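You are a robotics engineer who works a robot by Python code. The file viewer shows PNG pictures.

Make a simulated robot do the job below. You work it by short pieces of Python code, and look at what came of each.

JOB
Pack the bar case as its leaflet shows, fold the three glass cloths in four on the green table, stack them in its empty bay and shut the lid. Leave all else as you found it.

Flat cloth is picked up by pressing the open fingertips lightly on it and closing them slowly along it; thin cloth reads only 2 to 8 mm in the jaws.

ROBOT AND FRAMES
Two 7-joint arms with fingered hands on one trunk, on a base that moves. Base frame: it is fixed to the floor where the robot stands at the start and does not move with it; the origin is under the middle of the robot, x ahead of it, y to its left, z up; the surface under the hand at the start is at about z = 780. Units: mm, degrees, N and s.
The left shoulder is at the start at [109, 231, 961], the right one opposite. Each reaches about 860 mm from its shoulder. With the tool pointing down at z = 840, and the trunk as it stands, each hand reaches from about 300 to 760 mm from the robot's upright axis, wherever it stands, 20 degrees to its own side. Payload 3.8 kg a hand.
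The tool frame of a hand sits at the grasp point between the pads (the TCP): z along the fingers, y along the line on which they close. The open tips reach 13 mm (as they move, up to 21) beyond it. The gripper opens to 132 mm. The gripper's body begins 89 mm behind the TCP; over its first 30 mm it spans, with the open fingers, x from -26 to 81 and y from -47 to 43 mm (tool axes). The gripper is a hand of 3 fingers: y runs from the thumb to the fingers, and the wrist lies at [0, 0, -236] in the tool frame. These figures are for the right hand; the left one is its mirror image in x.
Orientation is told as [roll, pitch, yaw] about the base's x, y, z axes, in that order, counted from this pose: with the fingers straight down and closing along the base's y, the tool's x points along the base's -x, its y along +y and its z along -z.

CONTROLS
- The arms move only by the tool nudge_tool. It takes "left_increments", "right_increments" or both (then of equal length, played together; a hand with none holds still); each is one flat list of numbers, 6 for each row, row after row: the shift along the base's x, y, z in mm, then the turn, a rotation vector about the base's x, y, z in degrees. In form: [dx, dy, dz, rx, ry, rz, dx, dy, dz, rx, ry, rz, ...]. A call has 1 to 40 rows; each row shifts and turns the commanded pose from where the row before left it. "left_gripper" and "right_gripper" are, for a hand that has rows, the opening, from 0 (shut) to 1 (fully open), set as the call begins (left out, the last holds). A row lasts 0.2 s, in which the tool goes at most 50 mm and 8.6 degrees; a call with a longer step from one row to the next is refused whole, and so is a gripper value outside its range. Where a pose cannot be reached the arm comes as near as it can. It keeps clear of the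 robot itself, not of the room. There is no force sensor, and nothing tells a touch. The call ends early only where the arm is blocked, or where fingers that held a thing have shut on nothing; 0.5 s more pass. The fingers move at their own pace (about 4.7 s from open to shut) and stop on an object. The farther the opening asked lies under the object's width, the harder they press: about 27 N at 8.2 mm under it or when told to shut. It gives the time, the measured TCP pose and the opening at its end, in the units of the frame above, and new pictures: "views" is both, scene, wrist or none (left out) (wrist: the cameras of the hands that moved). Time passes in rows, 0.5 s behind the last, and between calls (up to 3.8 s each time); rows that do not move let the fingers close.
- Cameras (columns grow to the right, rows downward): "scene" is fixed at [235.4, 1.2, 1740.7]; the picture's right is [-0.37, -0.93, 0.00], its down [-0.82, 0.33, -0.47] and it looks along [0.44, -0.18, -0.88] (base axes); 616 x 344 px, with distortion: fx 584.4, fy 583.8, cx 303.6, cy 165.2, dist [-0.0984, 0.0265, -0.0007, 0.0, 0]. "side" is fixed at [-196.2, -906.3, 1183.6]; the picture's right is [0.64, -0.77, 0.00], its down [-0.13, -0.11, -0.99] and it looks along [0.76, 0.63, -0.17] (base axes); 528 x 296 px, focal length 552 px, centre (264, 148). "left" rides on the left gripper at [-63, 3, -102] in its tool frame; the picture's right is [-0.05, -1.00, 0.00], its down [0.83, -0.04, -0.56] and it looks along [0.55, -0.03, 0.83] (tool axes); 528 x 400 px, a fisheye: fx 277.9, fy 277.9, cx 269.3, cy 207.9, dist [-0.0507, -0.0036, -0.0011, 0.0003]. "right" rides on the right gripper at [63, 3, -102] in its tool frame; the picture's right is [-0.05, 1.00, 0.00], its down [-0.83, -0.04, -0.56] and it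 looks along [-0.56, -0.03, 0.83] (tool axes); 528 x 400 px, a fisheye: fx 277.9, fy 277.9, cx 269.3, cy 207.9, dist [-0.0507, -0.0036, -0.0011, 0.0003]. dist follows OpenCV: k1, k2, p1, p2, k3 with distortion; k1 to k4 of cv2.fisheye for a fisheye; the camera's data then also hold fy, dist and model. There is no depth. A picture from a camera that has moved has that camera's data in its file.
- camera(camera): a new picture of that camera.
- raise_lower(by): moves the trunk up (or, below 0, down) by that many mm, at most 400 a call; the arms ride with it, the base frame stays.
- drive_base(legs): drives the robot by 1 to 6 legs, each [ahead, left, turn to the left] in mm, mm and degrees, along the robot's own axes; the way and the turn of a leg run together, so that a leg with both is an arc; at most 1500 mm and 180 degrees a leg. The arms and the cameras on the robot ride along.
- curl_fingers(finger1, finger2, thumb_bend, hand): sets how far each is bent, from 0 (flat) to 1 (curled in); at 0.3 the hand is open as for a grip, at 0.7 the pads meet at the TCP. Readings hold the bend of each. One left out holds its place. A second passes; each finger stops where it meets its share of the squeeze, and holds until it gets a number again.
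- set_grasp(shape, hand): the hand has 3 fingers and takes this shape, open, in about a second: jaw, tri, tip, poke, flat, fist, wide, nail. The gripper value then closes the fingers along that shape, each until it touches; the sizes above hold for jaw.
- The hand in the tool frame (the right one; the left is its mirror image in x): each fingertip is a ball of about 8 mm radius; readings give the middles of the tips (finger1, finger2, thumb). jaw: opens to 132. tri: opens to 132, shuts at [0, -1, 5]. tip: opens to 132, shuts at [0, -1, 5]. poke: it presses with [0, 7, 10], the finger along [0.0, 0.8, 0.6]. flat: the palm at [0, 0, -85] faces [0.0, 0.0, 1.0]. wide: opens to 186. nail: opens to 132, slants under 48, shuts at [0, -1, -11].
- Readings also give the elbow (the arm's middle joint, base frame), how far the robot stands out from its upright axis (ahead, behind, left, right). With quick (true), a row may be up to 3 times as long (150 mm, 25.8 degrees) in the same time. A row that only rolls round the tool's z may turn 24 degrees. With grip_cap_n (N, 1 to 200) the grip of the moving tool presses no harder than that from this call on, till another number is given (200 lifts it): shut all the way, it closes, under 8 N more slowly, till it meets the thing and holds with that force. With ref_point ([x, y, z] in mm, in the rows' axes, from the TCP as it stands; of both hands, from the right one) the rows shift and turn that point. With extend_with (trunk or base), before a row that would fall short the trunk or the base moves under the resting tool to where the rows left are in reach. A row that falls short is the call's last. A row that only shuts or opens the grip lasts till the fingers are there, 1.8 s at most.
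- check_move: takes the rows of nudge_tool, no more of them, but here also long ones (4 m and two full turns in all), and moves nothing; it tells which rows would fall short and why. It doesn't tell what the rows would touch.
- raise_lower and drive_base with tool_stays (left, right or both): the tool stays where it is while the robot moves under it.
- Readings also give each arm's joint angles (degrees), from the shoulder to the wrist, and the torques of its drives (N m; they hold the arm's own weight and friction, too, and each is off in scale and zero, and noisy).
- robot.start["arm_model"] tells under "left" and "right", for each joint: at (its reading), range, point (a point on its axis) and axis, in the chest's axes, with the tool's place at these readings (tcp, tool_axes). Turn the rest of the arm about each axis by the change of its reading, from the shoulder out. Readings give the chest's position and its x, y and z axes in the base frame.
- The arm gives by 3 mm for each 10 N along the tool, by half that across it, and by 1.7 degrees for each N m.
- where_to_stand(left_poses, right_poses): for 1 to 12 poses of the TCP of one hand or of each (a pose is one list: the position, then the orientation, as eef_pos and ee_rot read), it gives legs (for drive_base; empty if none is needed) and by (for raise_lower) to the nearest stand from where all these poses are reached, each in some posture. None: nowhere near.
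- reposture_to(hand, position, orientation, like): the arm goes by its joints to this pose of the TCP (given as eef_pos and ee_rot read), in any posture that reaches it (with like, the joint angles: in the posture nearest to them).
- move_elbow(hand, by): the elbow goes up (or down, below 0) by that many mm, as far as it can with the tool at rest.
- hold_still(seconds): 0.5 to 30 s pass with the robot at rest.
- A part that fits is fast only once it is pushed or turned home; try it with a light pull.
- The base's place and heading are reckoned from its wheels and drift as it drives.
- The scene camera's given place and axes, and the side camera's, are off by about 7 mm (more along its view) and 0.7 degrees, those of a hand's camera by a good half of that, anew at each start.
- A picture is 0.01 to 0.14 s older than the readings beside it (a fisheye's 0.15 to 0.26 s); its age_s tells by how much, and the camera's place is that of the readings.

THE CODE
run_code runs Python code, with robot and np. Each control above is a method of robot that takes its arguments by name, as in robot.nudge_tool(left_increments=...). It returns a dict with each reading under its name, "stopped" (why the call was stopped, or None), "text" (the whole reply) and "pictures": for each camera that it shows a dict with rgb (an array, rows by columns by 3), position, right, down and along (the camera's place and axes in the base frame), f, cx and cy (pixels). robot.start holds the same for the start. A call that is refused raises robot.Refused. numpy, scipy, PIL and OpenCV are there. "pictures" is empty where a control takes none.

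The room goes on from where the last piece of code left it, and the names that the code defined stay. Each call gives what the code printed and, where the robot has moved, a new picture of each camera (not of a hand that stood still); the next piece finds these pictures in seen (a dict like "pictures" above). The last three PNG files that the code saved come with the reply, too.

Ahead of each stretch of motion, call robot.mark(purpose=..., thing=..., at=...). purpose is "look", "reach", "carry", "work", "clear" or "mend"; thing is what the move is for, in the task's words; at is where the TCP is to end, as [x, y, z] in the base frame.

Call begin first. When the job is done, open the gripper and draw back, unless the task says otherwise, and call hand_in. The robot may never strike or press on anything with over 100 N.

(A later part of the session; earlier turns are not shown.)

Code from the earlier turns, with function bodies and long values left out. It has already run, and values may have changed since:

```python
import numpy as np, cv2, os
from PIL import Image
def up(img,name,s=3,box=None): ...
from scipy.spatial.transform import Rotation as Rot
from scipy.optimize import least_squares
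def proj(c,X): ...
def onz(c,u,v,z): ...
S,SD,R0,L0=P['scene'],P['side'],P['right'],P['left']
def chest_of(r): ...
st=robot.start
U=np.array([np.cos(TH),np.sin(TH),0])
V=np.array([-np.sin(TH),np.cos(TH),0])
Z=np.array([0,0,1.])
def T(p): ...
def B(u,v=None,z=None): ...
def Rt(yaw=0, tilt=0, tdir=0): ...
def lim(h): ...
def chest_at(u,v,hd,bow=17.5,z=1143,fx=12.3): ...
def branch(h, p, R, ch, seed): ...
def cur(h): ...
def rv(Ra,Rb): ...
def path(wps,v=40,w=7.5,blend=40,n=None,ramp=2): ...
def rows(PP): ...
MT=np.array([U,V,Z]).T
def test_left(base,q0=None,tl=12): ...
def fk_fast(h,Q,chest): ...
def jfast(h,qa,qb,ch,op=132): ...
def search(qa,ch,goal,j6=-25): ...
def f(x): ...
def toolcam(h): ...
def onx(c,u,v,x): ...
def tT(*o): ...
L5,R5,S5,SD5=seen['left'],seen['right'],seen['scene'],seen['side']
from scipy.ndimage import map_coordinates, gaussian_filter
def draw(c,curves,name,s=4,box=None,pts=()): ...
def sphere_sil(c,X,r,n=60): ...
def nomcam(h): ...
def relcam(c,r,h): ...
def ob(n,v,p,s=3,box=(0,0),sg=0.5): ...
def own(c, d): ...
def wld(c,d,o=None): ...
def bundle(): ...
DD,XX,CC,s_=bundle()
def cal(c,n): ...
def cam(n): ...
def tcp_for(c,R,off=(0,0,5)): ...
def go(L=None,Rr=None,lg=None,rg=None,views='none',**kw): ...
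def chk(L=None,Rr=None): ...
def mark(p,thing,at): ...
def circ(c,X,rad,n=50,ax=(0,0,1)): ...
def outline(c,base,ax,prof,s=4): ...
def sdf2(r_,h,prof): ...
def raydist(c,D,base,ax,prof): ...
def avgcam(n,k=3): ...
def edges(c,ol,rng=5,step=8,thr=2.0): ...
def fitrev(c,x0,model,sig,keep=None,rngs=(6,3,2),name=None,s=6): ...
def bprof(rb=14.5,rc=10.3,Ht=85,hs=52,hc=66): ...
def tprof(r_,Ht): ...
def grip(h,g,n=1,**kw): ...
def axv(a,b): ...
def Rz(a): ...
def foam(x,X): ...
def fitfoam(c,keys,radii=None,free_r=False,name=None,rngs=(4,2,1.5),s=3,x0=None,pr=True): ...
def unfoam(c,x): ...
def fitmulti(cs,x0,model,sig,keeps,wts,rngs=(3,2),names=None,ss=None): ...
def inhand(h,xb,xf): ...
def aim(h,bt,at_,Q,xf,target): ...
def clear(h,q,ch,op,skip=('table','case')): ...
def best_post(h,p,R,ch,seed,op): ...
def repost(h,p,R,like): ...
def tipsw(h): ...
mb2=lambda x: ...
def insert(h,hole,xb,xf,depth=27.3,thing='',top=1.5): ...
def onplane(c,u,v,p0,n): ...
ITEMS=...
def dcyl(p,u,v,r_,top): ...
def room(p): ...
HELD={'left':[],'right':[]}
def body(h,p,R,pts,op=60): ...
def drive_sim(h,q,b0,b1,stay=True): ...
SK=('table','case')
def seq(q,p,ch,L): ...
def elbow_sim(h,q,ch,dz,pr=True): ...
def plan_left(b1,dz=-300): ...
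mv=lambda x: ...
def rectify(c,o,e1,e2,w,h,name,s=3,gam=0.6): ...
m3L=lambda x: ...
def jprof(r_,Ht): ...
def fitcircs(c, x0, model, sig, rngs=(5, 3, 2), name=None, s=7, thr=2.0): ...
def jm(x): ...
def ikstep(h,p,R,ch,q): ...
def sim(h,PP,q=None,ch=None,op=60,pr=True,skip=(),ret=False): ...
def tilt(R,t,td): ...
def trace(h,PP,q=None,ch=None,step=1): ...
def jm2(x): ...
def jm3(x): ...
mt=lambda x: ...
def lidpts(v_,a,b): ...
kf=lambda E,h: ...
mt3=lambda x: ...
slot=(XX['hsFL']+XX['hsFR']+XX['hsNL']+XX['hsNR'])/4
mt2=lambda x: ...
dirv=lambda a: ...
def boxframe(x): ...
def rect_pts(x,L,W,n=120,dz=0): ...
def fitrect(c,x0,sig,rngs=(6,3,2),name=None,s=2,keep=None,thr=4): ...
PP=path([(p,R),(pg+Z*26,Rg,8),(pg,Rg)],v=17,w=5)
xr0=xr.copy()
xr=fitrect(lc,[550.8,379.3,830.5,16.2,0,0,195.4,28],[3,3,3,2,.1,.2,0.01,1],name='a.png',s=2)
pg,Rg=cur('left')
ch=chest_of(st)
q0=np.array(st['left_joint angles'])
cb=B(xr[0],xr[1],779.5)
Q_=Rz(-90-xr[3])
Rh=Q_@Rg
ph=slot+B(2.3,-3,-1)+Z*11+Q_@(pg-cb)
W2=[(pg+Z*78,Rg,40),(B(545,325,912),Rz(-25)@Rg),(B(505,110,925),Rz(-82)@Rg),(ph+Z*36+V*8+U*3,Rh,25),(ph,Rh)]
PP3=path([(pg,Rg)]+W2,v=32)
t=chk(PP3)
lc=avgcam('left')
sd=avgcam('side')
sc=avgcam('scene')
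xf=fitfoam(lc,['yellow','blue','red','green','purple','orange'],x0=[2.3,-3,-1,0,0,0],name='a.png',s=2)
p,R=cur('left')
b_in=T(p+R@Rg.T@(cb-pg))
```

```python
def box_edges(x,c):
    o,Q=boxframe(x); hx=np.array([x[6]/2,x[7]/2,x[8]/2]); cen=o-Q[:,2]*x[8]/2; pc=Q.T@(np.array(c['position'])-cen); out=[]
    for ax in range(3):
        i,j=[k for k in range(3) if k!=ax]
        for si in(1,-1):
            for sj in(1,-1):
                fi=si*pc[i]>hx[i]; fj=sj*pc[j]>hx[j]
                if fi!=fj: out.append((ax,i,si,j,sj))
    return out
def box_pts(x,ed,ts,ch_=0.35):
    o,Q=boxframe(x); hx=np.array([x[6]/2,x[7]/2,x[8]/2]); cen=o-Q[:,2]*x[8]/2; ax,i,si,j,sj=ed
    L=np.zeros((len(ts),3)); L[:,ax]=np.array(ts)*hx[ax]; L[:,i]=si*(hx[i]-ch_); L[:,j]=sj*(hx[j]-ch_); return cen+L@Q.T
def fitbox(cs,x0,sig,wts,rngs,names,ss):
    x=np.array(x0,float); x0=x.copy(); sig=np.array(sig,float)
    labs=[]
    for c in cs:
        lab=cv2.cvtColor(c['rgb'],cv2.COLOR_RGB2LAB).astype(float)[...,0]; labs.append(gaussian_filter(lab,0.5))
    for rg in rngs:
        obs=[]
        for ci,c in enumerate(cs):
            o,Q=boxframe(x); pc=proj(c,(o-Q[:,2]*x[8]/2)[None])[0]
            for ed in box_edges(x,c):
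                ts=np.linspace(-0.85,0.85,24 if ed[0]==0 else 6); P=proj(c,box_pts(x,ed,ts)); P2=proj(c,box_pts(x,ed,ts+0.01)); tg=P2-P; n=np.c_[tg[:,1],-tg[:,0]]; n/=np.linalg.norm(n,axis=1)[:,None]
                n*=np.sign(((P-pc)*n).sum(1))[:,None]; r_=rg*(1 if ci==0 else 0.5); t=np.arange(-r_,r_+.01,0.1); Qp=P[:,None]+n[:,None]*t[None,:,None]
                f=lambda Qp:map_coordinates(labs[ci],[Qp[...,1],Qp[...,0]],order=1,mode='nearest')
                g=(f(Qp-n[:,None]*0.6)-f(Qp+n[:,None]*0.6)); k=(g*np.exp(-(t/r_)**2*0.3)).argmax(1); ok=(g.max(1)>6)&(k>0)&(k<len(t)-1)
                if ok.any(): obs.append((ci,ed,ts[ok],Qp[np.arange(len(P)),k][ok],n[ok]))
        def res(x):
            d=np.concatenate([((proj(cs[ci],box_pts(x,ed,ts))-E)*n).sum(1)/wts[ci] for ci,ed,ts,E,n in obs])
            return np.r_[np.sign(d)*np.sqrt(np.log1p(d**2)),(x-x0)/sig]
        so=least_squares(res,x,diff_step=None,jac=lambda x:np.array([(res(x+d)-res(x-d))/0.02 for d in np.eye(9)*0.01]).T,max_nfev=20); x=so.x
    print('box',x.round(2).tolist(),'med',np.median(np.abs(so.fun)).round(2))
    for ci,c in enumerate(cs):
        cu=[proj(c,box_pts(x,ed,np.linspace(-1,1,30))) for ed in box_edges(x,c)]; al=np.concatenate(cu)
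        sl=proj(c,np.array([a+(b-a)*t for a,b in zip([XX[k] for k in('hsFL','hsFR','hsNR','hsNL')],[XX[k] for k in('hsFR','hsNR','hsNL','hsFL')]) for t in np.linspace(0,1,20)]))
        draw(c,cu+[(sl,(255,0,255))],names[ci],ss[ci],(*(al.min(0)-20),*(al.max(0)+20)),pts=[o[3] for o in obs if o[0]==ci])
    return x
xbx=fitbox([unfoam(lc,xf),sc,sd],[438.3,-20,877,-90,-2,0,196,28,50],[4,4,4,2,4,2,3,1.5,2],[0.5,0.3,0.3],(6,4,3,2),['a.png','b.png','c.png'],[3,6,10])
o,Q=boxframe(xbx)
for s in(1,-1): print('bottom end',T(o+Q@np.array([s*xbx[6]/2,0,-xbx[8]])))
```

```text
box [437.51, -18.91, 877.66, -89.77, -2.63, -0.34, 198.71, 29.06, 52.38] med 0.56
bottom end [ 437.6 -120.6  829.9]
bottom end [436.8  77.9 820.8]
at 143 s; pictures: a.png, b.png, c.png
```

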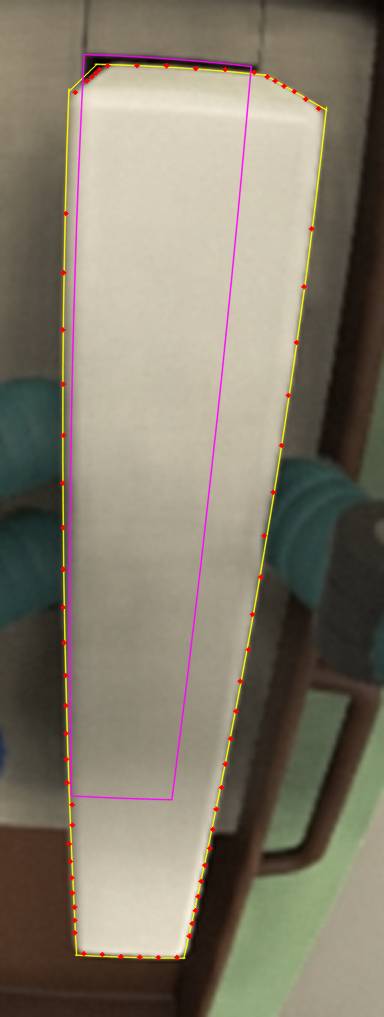

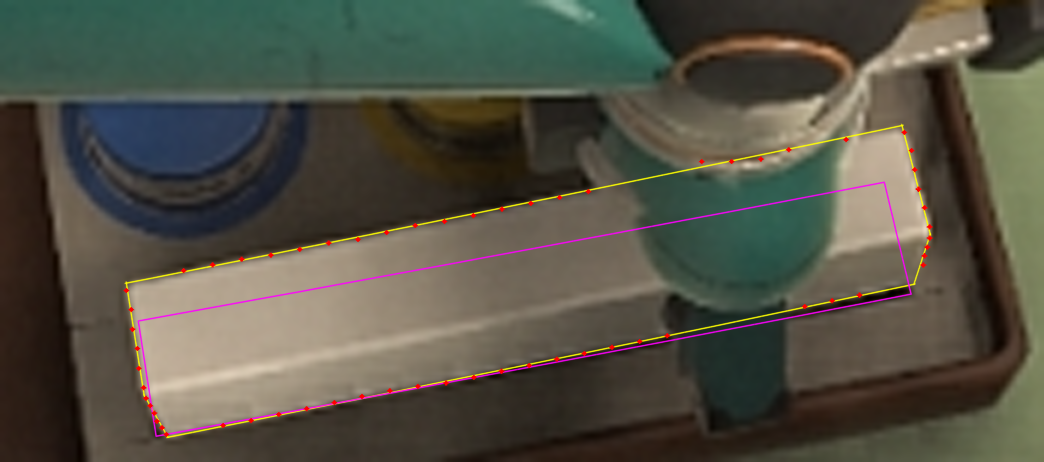

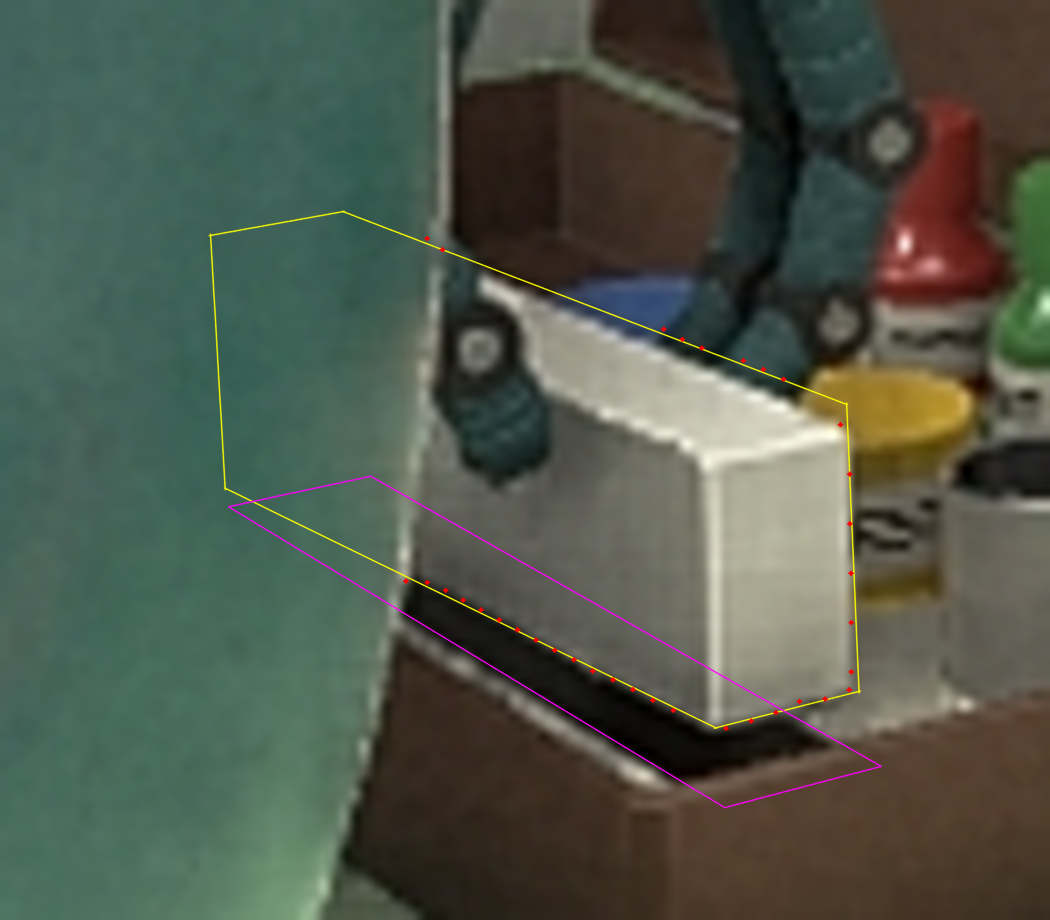

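```python
xbx=fitbox([unfoam(lc,xf),sc,sd],[438.3,-19,874.3,-89.8,-2.6,0,200,29.5,49],[4,4,4,2,4,2,3,1.5,2],[0.5,0.3,0.3],(6,4,3,2),['a.png','b.png','c.png'],[3,6,10])
o,Q=boxframe(xbx)
for s in(1,-1): print('bottom end',T(o+Q@np.array([s*xbx[6]/2,0,-xbx[8]])))
lu=unfoam(lc,xf); up(lc['rgb'],'a.png',8,(225,20,345,90))
```

```text
box [437.5, -18.91, 877.57, -89.77, -2.61, -0.32, 198.74, 29.09, 52.26] med 0.51
bottom end [ 437.6 -120.6  829.9]
bottom end [436.8  78.  820.8]
at 143 s; pictures: b.png, c.png, a.png
```

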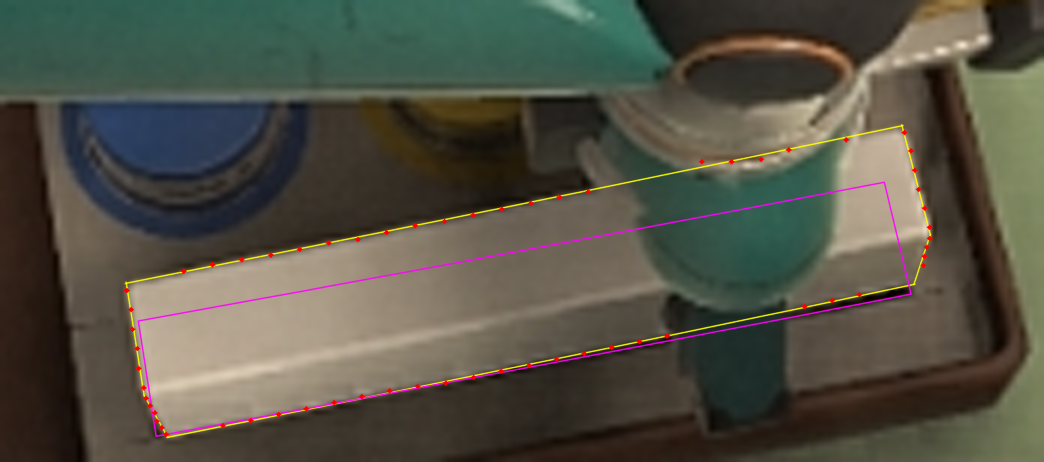

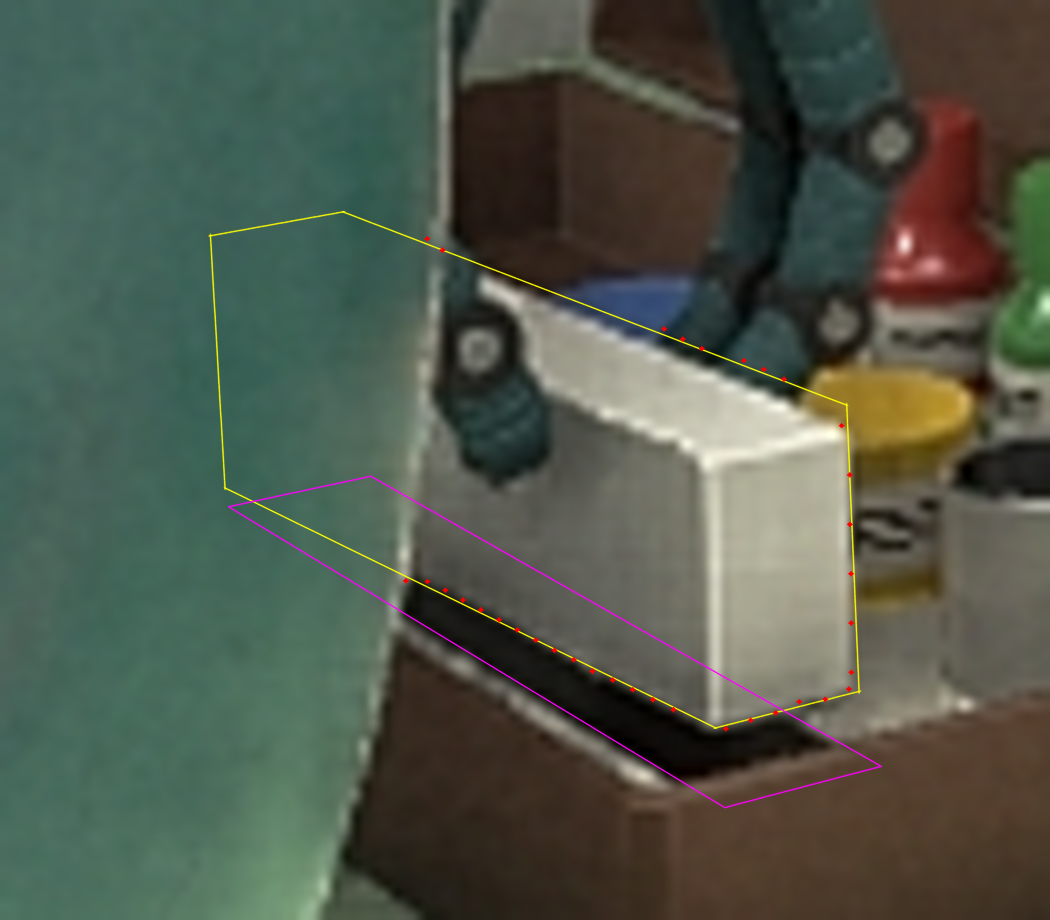

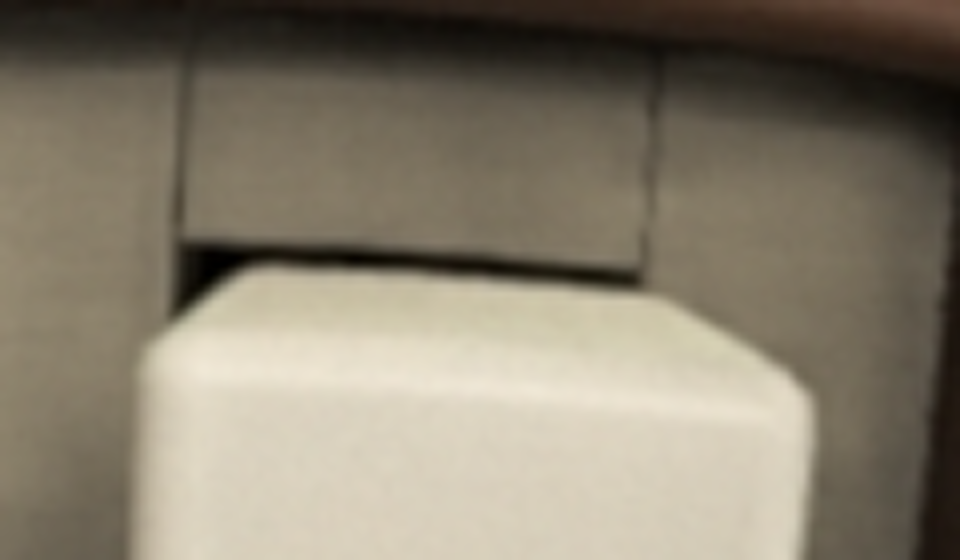

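```python
print(T(onz(lu,247,49.9,816)),T(onz(lu,304.9,53.5,816)))
CAMP=[None]
_bp=box_pts
def box_pts(x,ed,ts,rho=2.0):
    o,Q=boxframe(x); hx=np.array([x[6]/2,x[7]/2,x[8]/2]); cen=o-Q[:,2]*x[8]/2; ax,i,si,j,sj=ed[:5]; pc=Q.T@(ed[5]-cen)
    L=np.zeros((len(ts),3)); L[:,ax]=np.array(ts)*hx[ax]; a=np.array([si*(hx[i]-rho),sj*(hx[j]-rho)]); d=a-pc[[i,j]]; n=np.array([d[1],-d[0]])/np.linalg.norm(d); n*=np.sign(n@[si,sj]); a=a+n*rho
    L[:,i]=a[0]; L[:,j]=a[1]; return cen+L@Q.T
_be=box_edges
def box_edges(x,c): return [e+(np.array(c['position']),) for e in _be(x,c)]
for dz in (0,-1.5,-3):
    lu2=dict(lu); lu2['position']=np.array(lu['position'])+Z*dz
    xb_=fitbox([lu2,sc,sd],[438.3,-19,876+dz*.7,-89.8,-2.6,0,200,29.5,50],[4,4,4,2,4,2,3,1.5,2],[0.5,0.3,0.3],(6,4,3,2),['a.png','b.png','c.png'],[3,6,10])
    o,Q=boxframe(xb_); print(dz,[T(o+Q@np.array([s*xb_[6]/2,0,-xb_[8]])) for s in(1,-1)],T(onz(lu2,247,49.9,816)),T(onz(lu2,304.9,53.5,816)))
```

```text
[ 454.7 -121.7  816. ] [ 422.6 -121.7  816. ]
box [437.43, -19.08, 877.15, -89.85, -2.23, -0.47, 198.75, 29.06, 51.54] med 0.48
0 [array([ 437.3, -120.4,  829.5]), array([436.7,  78.2, 821.8])] [ 454.7 -121.7  816. ] [ 422.6 -121.7  816. ]
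box [437.46, -19.13, 875.55, -89.86, -2.15, -0.46, 198.88, 29.14, 49.92] med 0.45
-1.5 [array([ 437.3, -120.4,  829.4]), array([436.8,  78.4, 821.9])] [ 454.6 -121.7  816. ] [ 422.8 -121.7  816. ]
box [437.49, -19.1, 874.21, -89.87, -2.24, -0.45, 198.88, 29.08, 48.75] med 0.52
-3 [array([ 437.4, -120.4,  829.4]), array([436.9,  78.4, 821.6])] [ 454.5 -121.7  816. ] [ 423.  -121.7  816. ]
at 143 s; pictures: a.png, b.png, c.png
```

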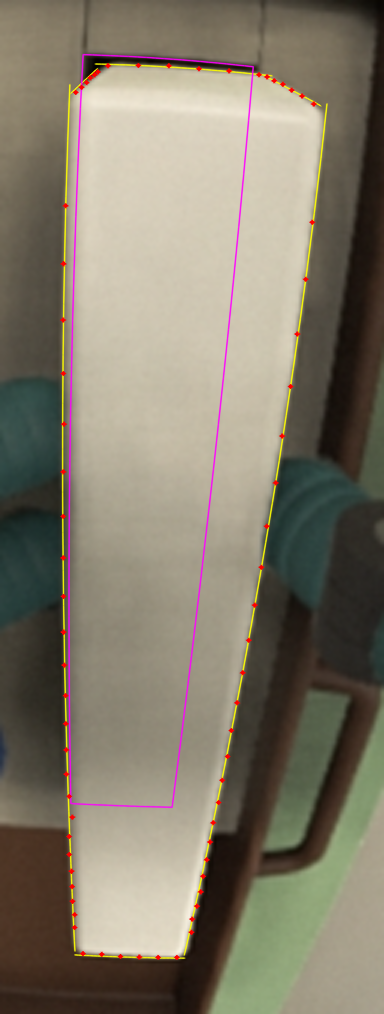

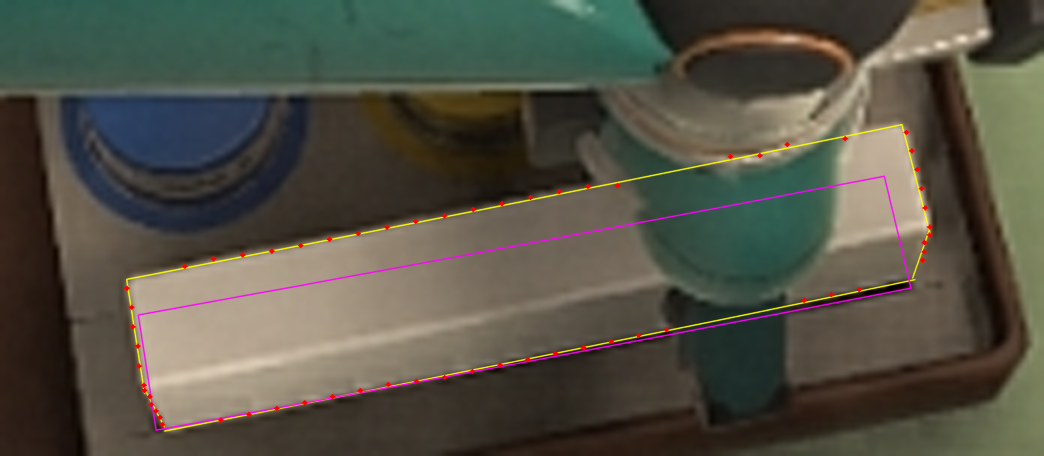

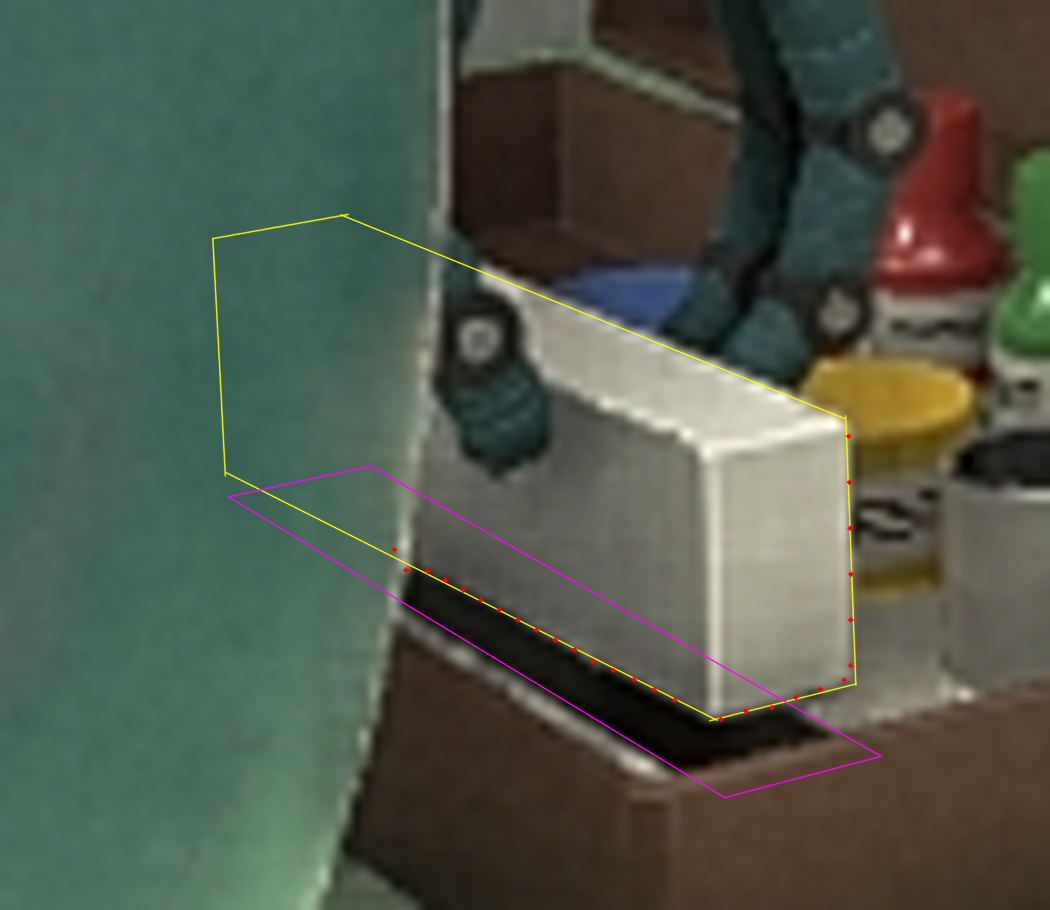

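```python
xb_=np.array([437.46,-19.13,875.0,-89.86,-2.2,-0.4,198.9,29.1,49.4]); o,Q=boxframe(xb_); bot=o-Q[:,2]*xb_[8]; print(T(bot))
Qt=boxframe([0,0,0,-90,0,0])[1]; Qc=Qt@Q.T
p,R=cur('left'); bot_a=foam(xf,bot)[0]; tgt=foam(xf,B(439.1,-20.5,816))[0]
R1=Qc@R; p1=tgt+Z*4+Qc@(p-bot_a); p2=p1-Z*(4+27.0)
print(T(p1-p),np.degrees(rv(R,R1)),T(p2))
PP=[(p,R),(p+(p1-p)*[0.6,0.6,0.2],Rot.from_rotvec(rv(R,R1)*0.6).as_matrix()@R),(p1+Z*2,R1),(p1,R1)]+[(p1+(p2-p1)*f,R1) for f in(0.08,0.17,0.3,0.46,0.62,0.78,0.92,1)]
sim('left',PP,op=28,skip=SK)
mark('carry','white box',p2); go(PP,None)
lc=avgcam('left'); sd=avgcam('side'); sc=avgcam('scene')
up(lc['rgb'],'lc.png',2); up(sd['rgb'],'sd.png',7,(110,180,260,290)); up(sc['rgb'],'sc.png',6,(225,244,415,344))
```

```text
[437.1 -21.  825.6]
[ 1.6 -1.2 -7.1] [ 2.1 -0.8 -0.1] [442.2 -62.4 833.2]
left 11 rows err 0.0 q [ 68.  42. -78. 133.  65. -92. 103.] elb [ 485.  225. 1079.] margin [100.  65.  69.   8.  93.  18.  68.] dq 2 {'yellow': (8, 'fing', 11), 'blue': (24, 'held', 11), 'jigger': (5, 'fing', 11)}
t 145.9 stopped None
left T [442.2 -62.9 832.6] rpy [0.2, 2.0, -101.9] w 25.4 q [63.5, 40.6, -73.6, 132.8, 63.9, -96.6, 101.2] elbowT [ 475.4  226.4 1058.1]
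chestT [ 174.3 -151.3 1181.8] bow 7.6 base [157.3, -185.7, -11.2] out [420.0, 280.0, 440.0, 560.0] travel [-480.0, 2.0]
   left off [ 0.1 -0.5 -0.6] [-0. -0.  0.]
at 146 s; pictures: scene, left, side, lc.png, sd.png, sc.png
```

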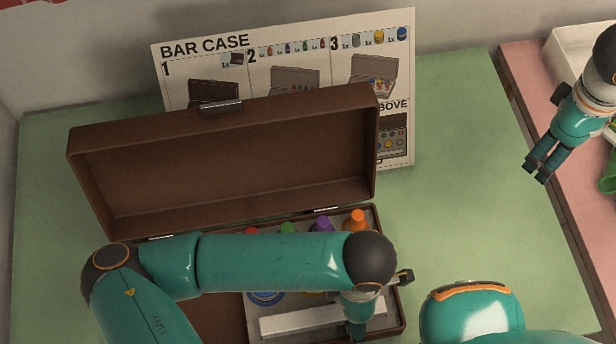

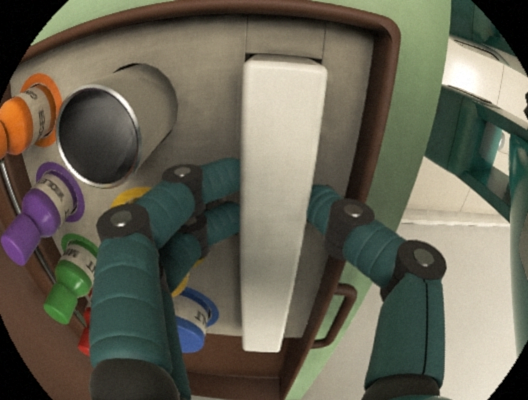

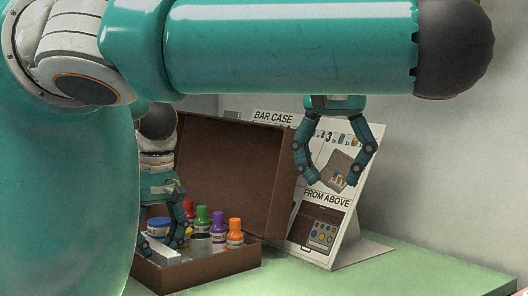

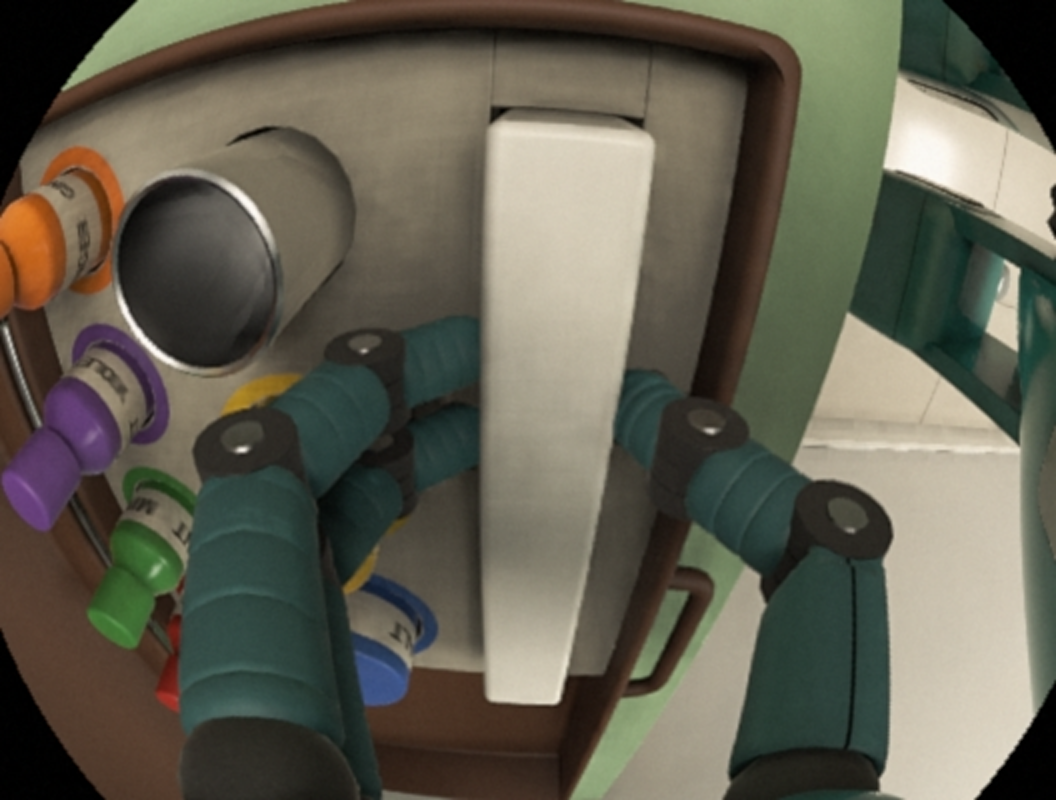

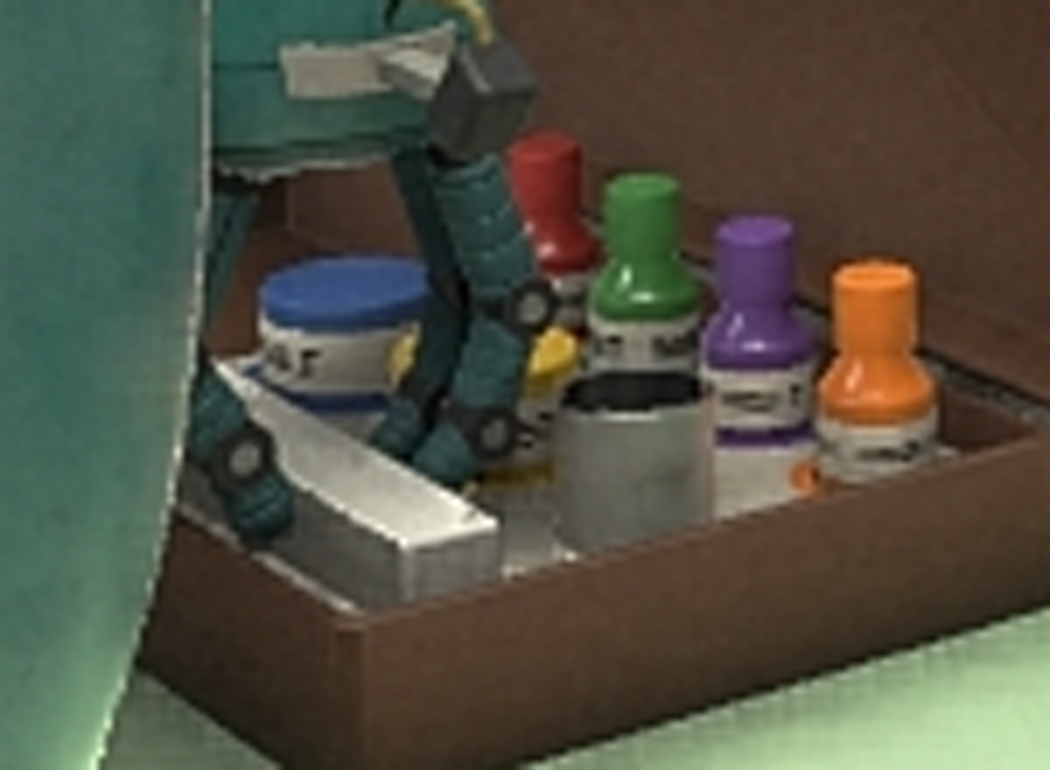

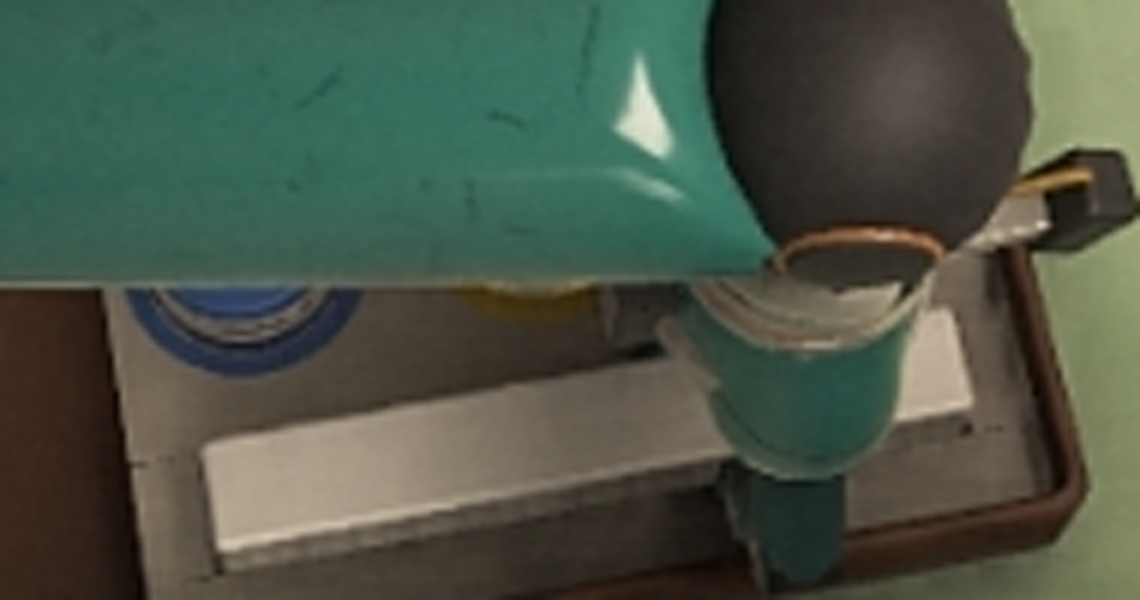

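```python
ims=[]
for k in ('SD','SD2','SD5','L0','L1','L2','R2','R5','L5'):
    a=globals()[k]['rgb']; b=np.zeros((400,528,3),np.uint8); b[:a.shape[0],:a.shape[1]]=a[:400,:528]; ims.append(b)
Image.fromarray(np.vstack([np.hstack(ims[i:i+3]) for i in (0,3,6)])).save('a.png')
```

```text
at 146 s; pictures: a.png
```

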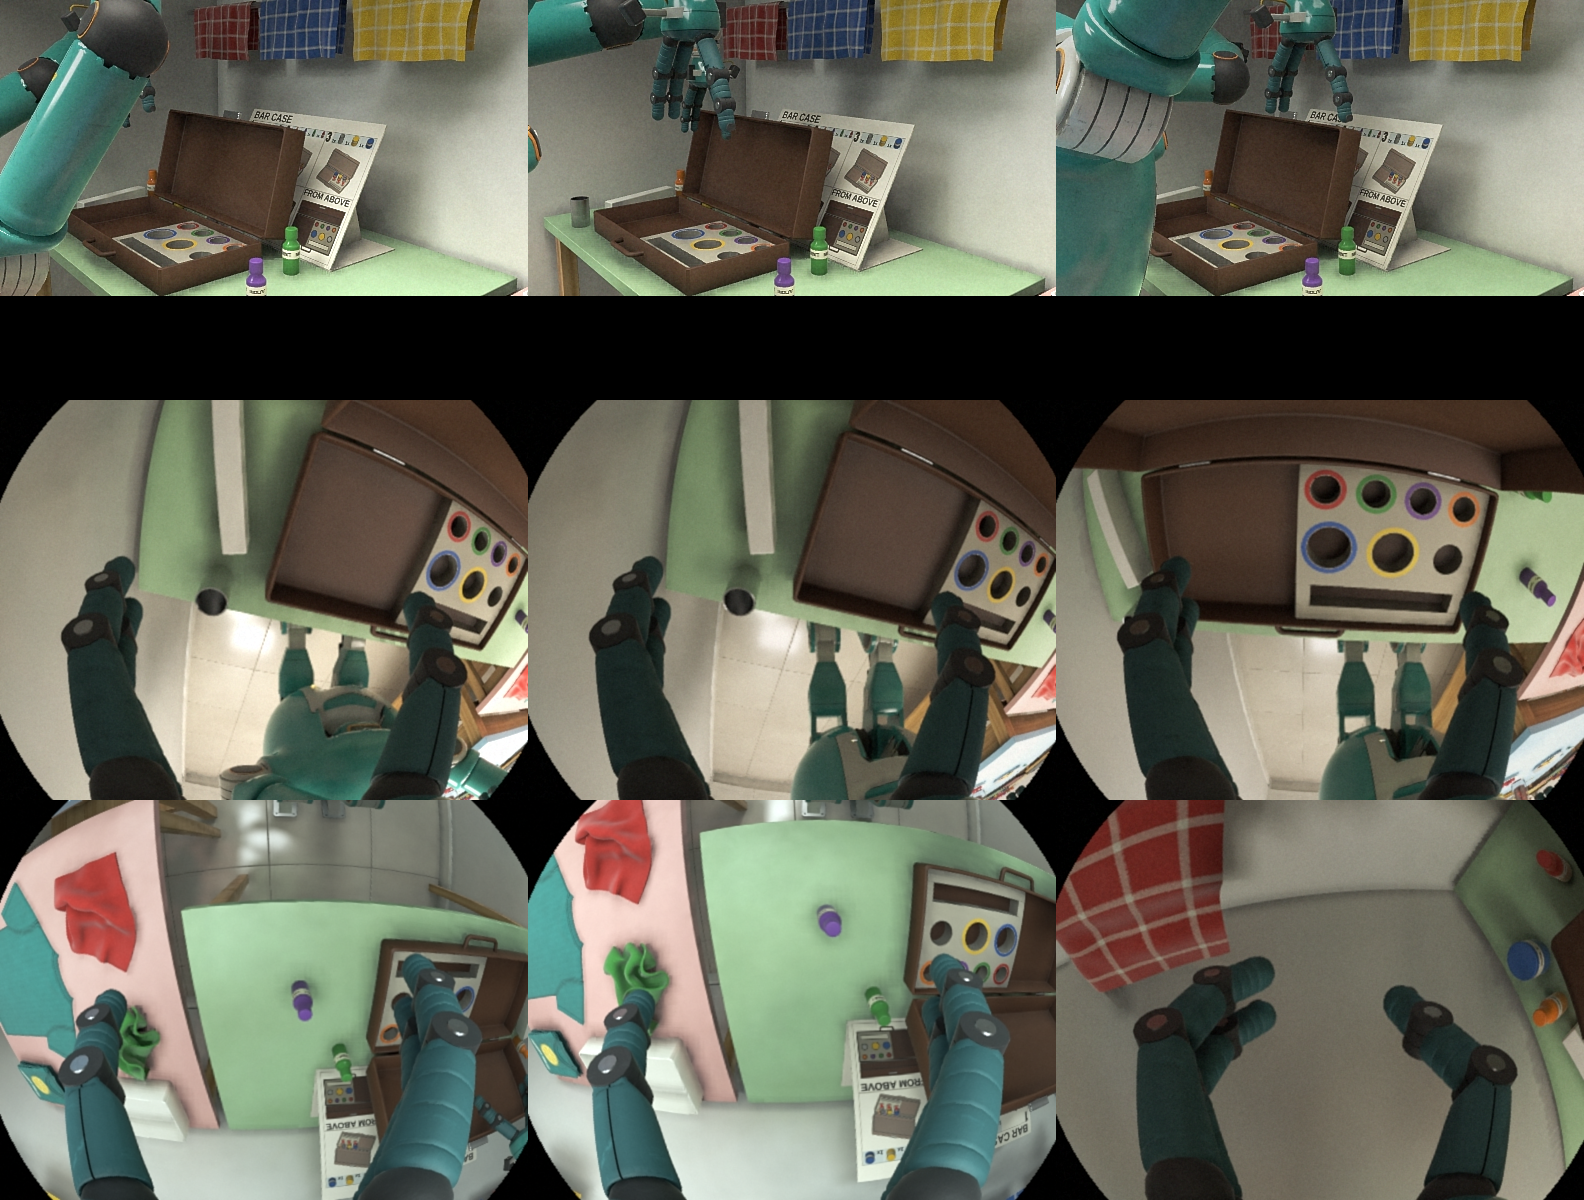

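```python
up(SD['rgb'],'a.png',5,(185,0,490,80)); up(L5['rgb'],'b.png',5,(0,0,230,230))
```

```text
at 146 s; pictures: a.png, b.png
```

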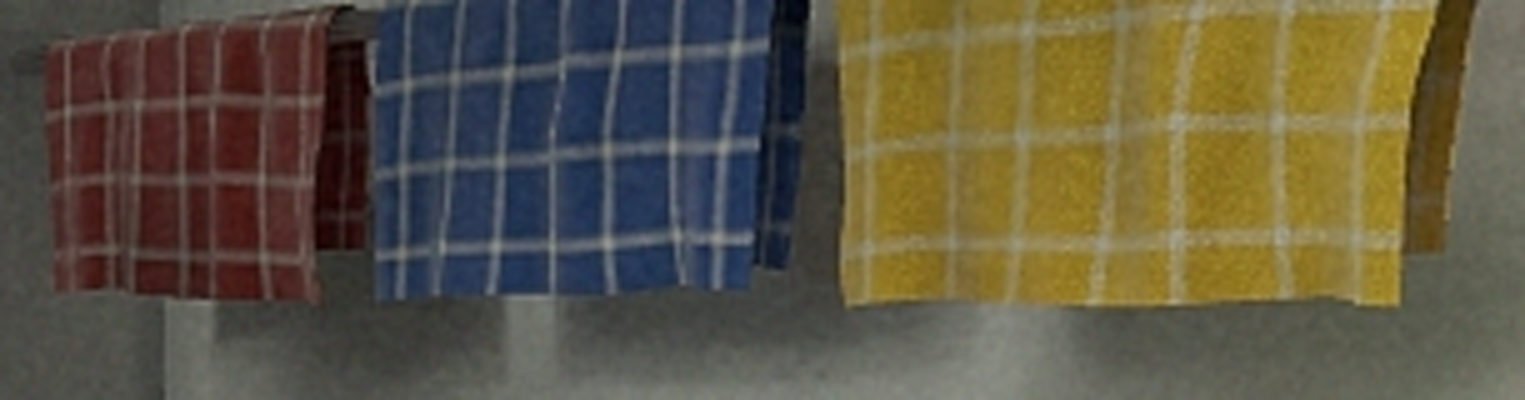

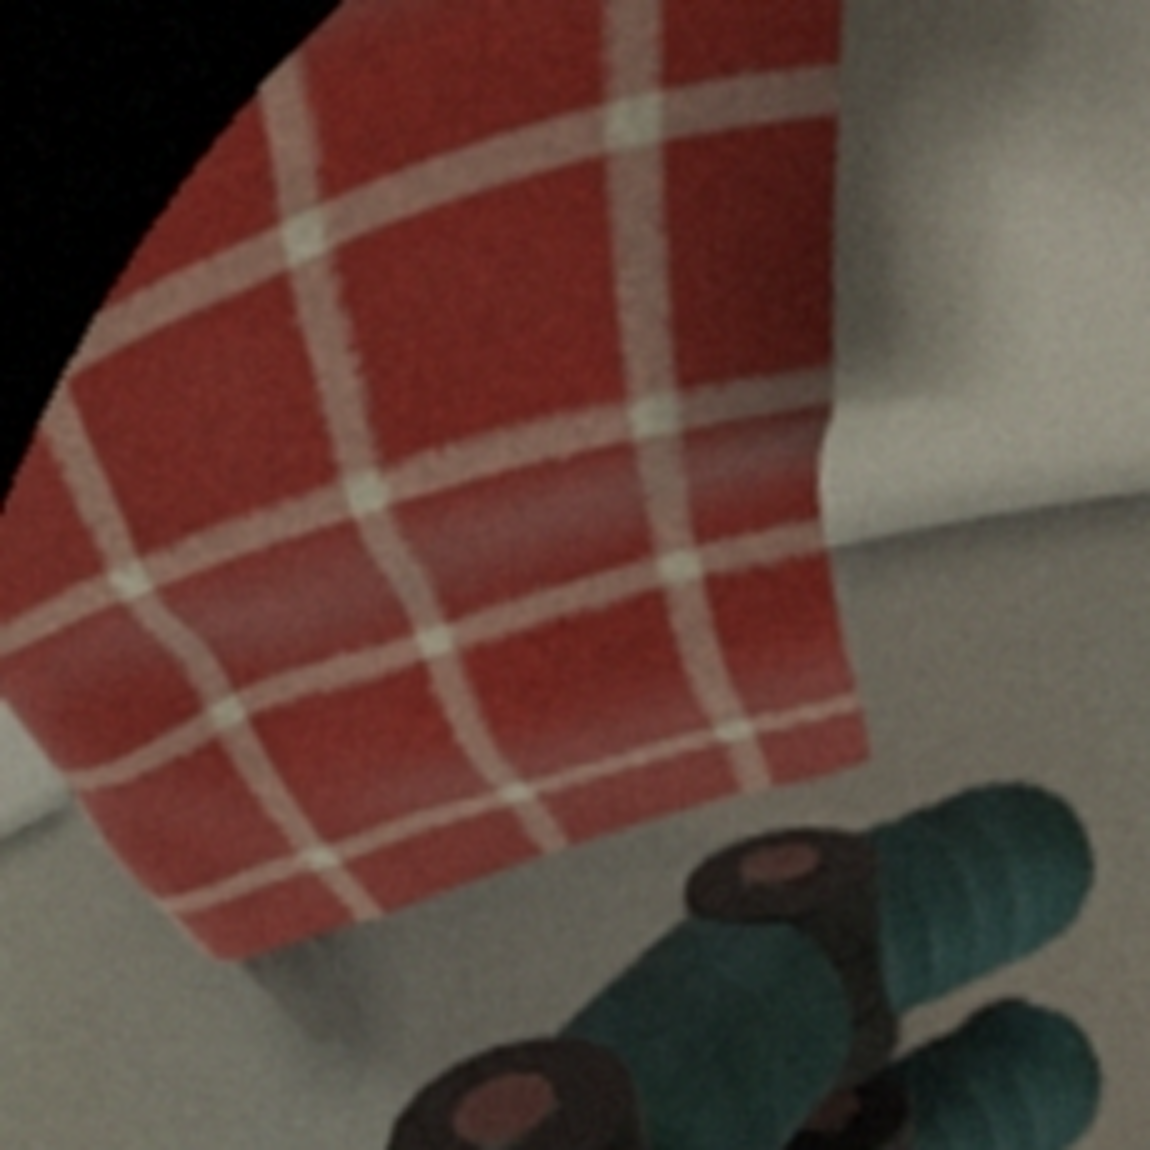

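```python
def Rf(el,az=0):
    # fingers point to azimuth az, elevation el; thumb below / on the near side
    return Rz(az)@Rt(270,90+el,0)
R_=Rf(20,0); print((R_.T@MT).round(2))
HELD['left']=[]; ITEMS['bar']=(440,-20,14,838)
def cht(u,v,hd=0): return chest_at(u,v,hd,7.6,1181.7,-16.7)
print(T(cht(191,-151)[0]))
def sweep(h,p,R,ch,seed,op=50,step=4):
    o=branch(h,p,R,ch,seed); o.sort(key=lambda a:a[1][2]); lo,hi=lim(h)
    if not o: print(h,'unreachable'); return
    for q,el in o[::step]:
        c=clear(h,q,ch,op,skip=()); print('  ',h,q.round(0),el.round(0),'mg',np.minimum(q-lo,hi-q).min().round(0),{k:v for k,v in c.items() if v[0]<45 and k!='rail'})
for bu,bv,hd in ((195,40,0),):
    ch=cht(bu,bv,hd); print(bu,bv,hd)
    sweep('left',B(848,425,1183),Rf(20,0),ch,[20,40,0,80,90,-30,100])
    sweep('right',B(848,215,1183),Rf(20,15),ch,[60,30,-40,40,90,-30,100])
```

```text
[[-0.   1.   0. ]
 [-0.3 -0.   0.9]
 [ 0.9 -0.   0.3]]
[ 174.3 -151.  1181.7]
195 40 0
   left [ 38.  14.  26. 100.  42. -27. -31.] [397. 350. 925.] mg 37.0 {'lwall': (28, 'block')}
   left [ 36.  19.  22.  99.  37. -24. -22.] [389. 372. 927.] mg 42.0 {'lwall': (28, 'block')}
   left [ 43.   5.  37. 100.  47. -35. -47.] [416. 299. 931.] mg 28.0 {'lwall': (28, 'block'), 'case': (44, 'upper')}
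   left [ 33.  27.  14.  99.  23. -19.   1.] [377. 415. 937.] mg 45.0 {'lwall': (28, 'block')}
   left [ 32.  31.  10.  99.  13. -17.  15.] [371. 434. 945.] mg 45.0 {'lwall': (14, 'upper')}
   left [ 51.  -3.  50. 100.  48. -44. -60.] [438. 247. 952.] mg 20.0 {'lwall': (28, 'block')}
   left [ 32.  37.   5.  99.  -4. -17.  38.] [365. 462. 961.] mg 45.0 {'lwall': (-14, 'upper')}
   left [ 31.  41.   1.  99. -14. -17.  52.] [362. 477. 972.] mg 45.0 {'lwall': (-29, 'upper')}
   left [ 32.  45.  -3.  99. -23. -19.  66.] [359. 493. 986.] mg 45.0 {'lwall': (-45, 'upper')}
   left [ 32.  49.  -6.  99. -29. -20.  75.] [357. 505. 998.] mg 45.0 {'lwall': (-57, 'upper')}
   left [ 33.  54. -12.  99. -37. -24.  89.] [ 355.  523. 1021.] mg 45.0 {'lwall': (-75, 'upper')}
   left [ 75. -13.  84. 101.  42. -64. -84.] [ 486.  167. 1044.] mg 10.0 {'lwall': (28, 'block')}
   left [ 81. -14.  92. 101.  40. -68. -89.] [ 495.  158. 1070.] mg 9.0 {'lwall': (28, 'block')}
   left [ 87. -13. 100. 101.  38. -71. -94.] [ 503.  152. 1097.] mg 10.0 {'lwall': (28, 'block')}
   left [ 45.  73. -41. 100. -48. -40. 121.] [ 361.  563. 1122.] mg 44.0 {'lwall': (-115, 'upper')}
   left [ 50.  76. -49. 100. -48. -43. 126.] [ 365.  565. 1144.] mg 44.0 {'lwall': (-117, 'upper')}
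   left [ 101.   -8.  120.  100.   30.  -80. -107.] [ 519.  153. 1168.] mg 15.0 {'lwall': (28, 'block')}
   left [ 66.  81. -71. 101. -47. -51. 135.] [ 376.  562. 1192.] mg 37.0 {'lwall': (-114, 'upper')}
   left [ 108.   -3.  131.  100.   24.  -84. -115.] [ 525.  165. 1211.] mg 16.0 {'lwall': (28, 'block')}
   left [ 82.  82. -94. 101. -46. -57. 143.] [ 388.  552. 1232.] mg 29.0 {'lwall': (-104, 'upper')}
   left [ 115.    4.  141.  100.   18.  -88. -125.] [ 528.  186. 1253.] mg 6.0 {'lwall': (28, 'block')}
   left [  99.   80. -117.  101.  -44.  -63.  150.] [ 403.  534. 1269.] mg 22.0 {'lwall': (-86, 'upper')}
   left [ 111.   75. -135.  100.  -40.  -69.  157.] [ 419.  511. 1300.] mg 12.0 {'lwall': (-63, 'upper')}
   right [ 61. -20. -15.  65. -80. -27.  74.] [ 427.  -35. 1003.] mg 3.0 {'lid': (24, 'fore')}
   right [ 65. -11. -29.  65. -69. -37.  79.] [ 458.  -69. 1015.] mg 12.0 {'lid': (24, 'fore')}
   right [ 71.  -3. -44.  66. -58. -47.  87.] [ 488.  -97. 1042.] mg 20.0 {'lid': (24, 'fore')}
   right [ 79.   3. -58.  66. -47. -56.  95.] [ 512. -115. 1080.] mg 26.0 {'lid': (24, 'fore')}
   right [ 88.   8. -73.  66. -37. -63. 105.] [ 528. -121. 1126.] mg 31.0 {'lid': (24, 'fore')}
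   right [100.  10. -91.  66. -23. -70. 118.] [ 533. -111. 1186.] mg 33.0 {'lid': (24, 'fore')}
   right [ 109.    8. -106.   66.  -11.  -73.  129.] [ 526.  -91. 1229.] mg 31.0 {'lid': (24, 'fore')}
   right [ 118.    4. -120.   66.    1.  -74.  140.] [ 509.  -62. 1263.] mg 27.0 {'lid': (24, 'fore')}
   right [ 126.   -2. -134.   66.   14.  -72.  151.] [ 485.  -26. 1285.] mg 13.0 {'lid': (24, 'fore')}
at 146 s; pictures: none, as the robot has not moved
```

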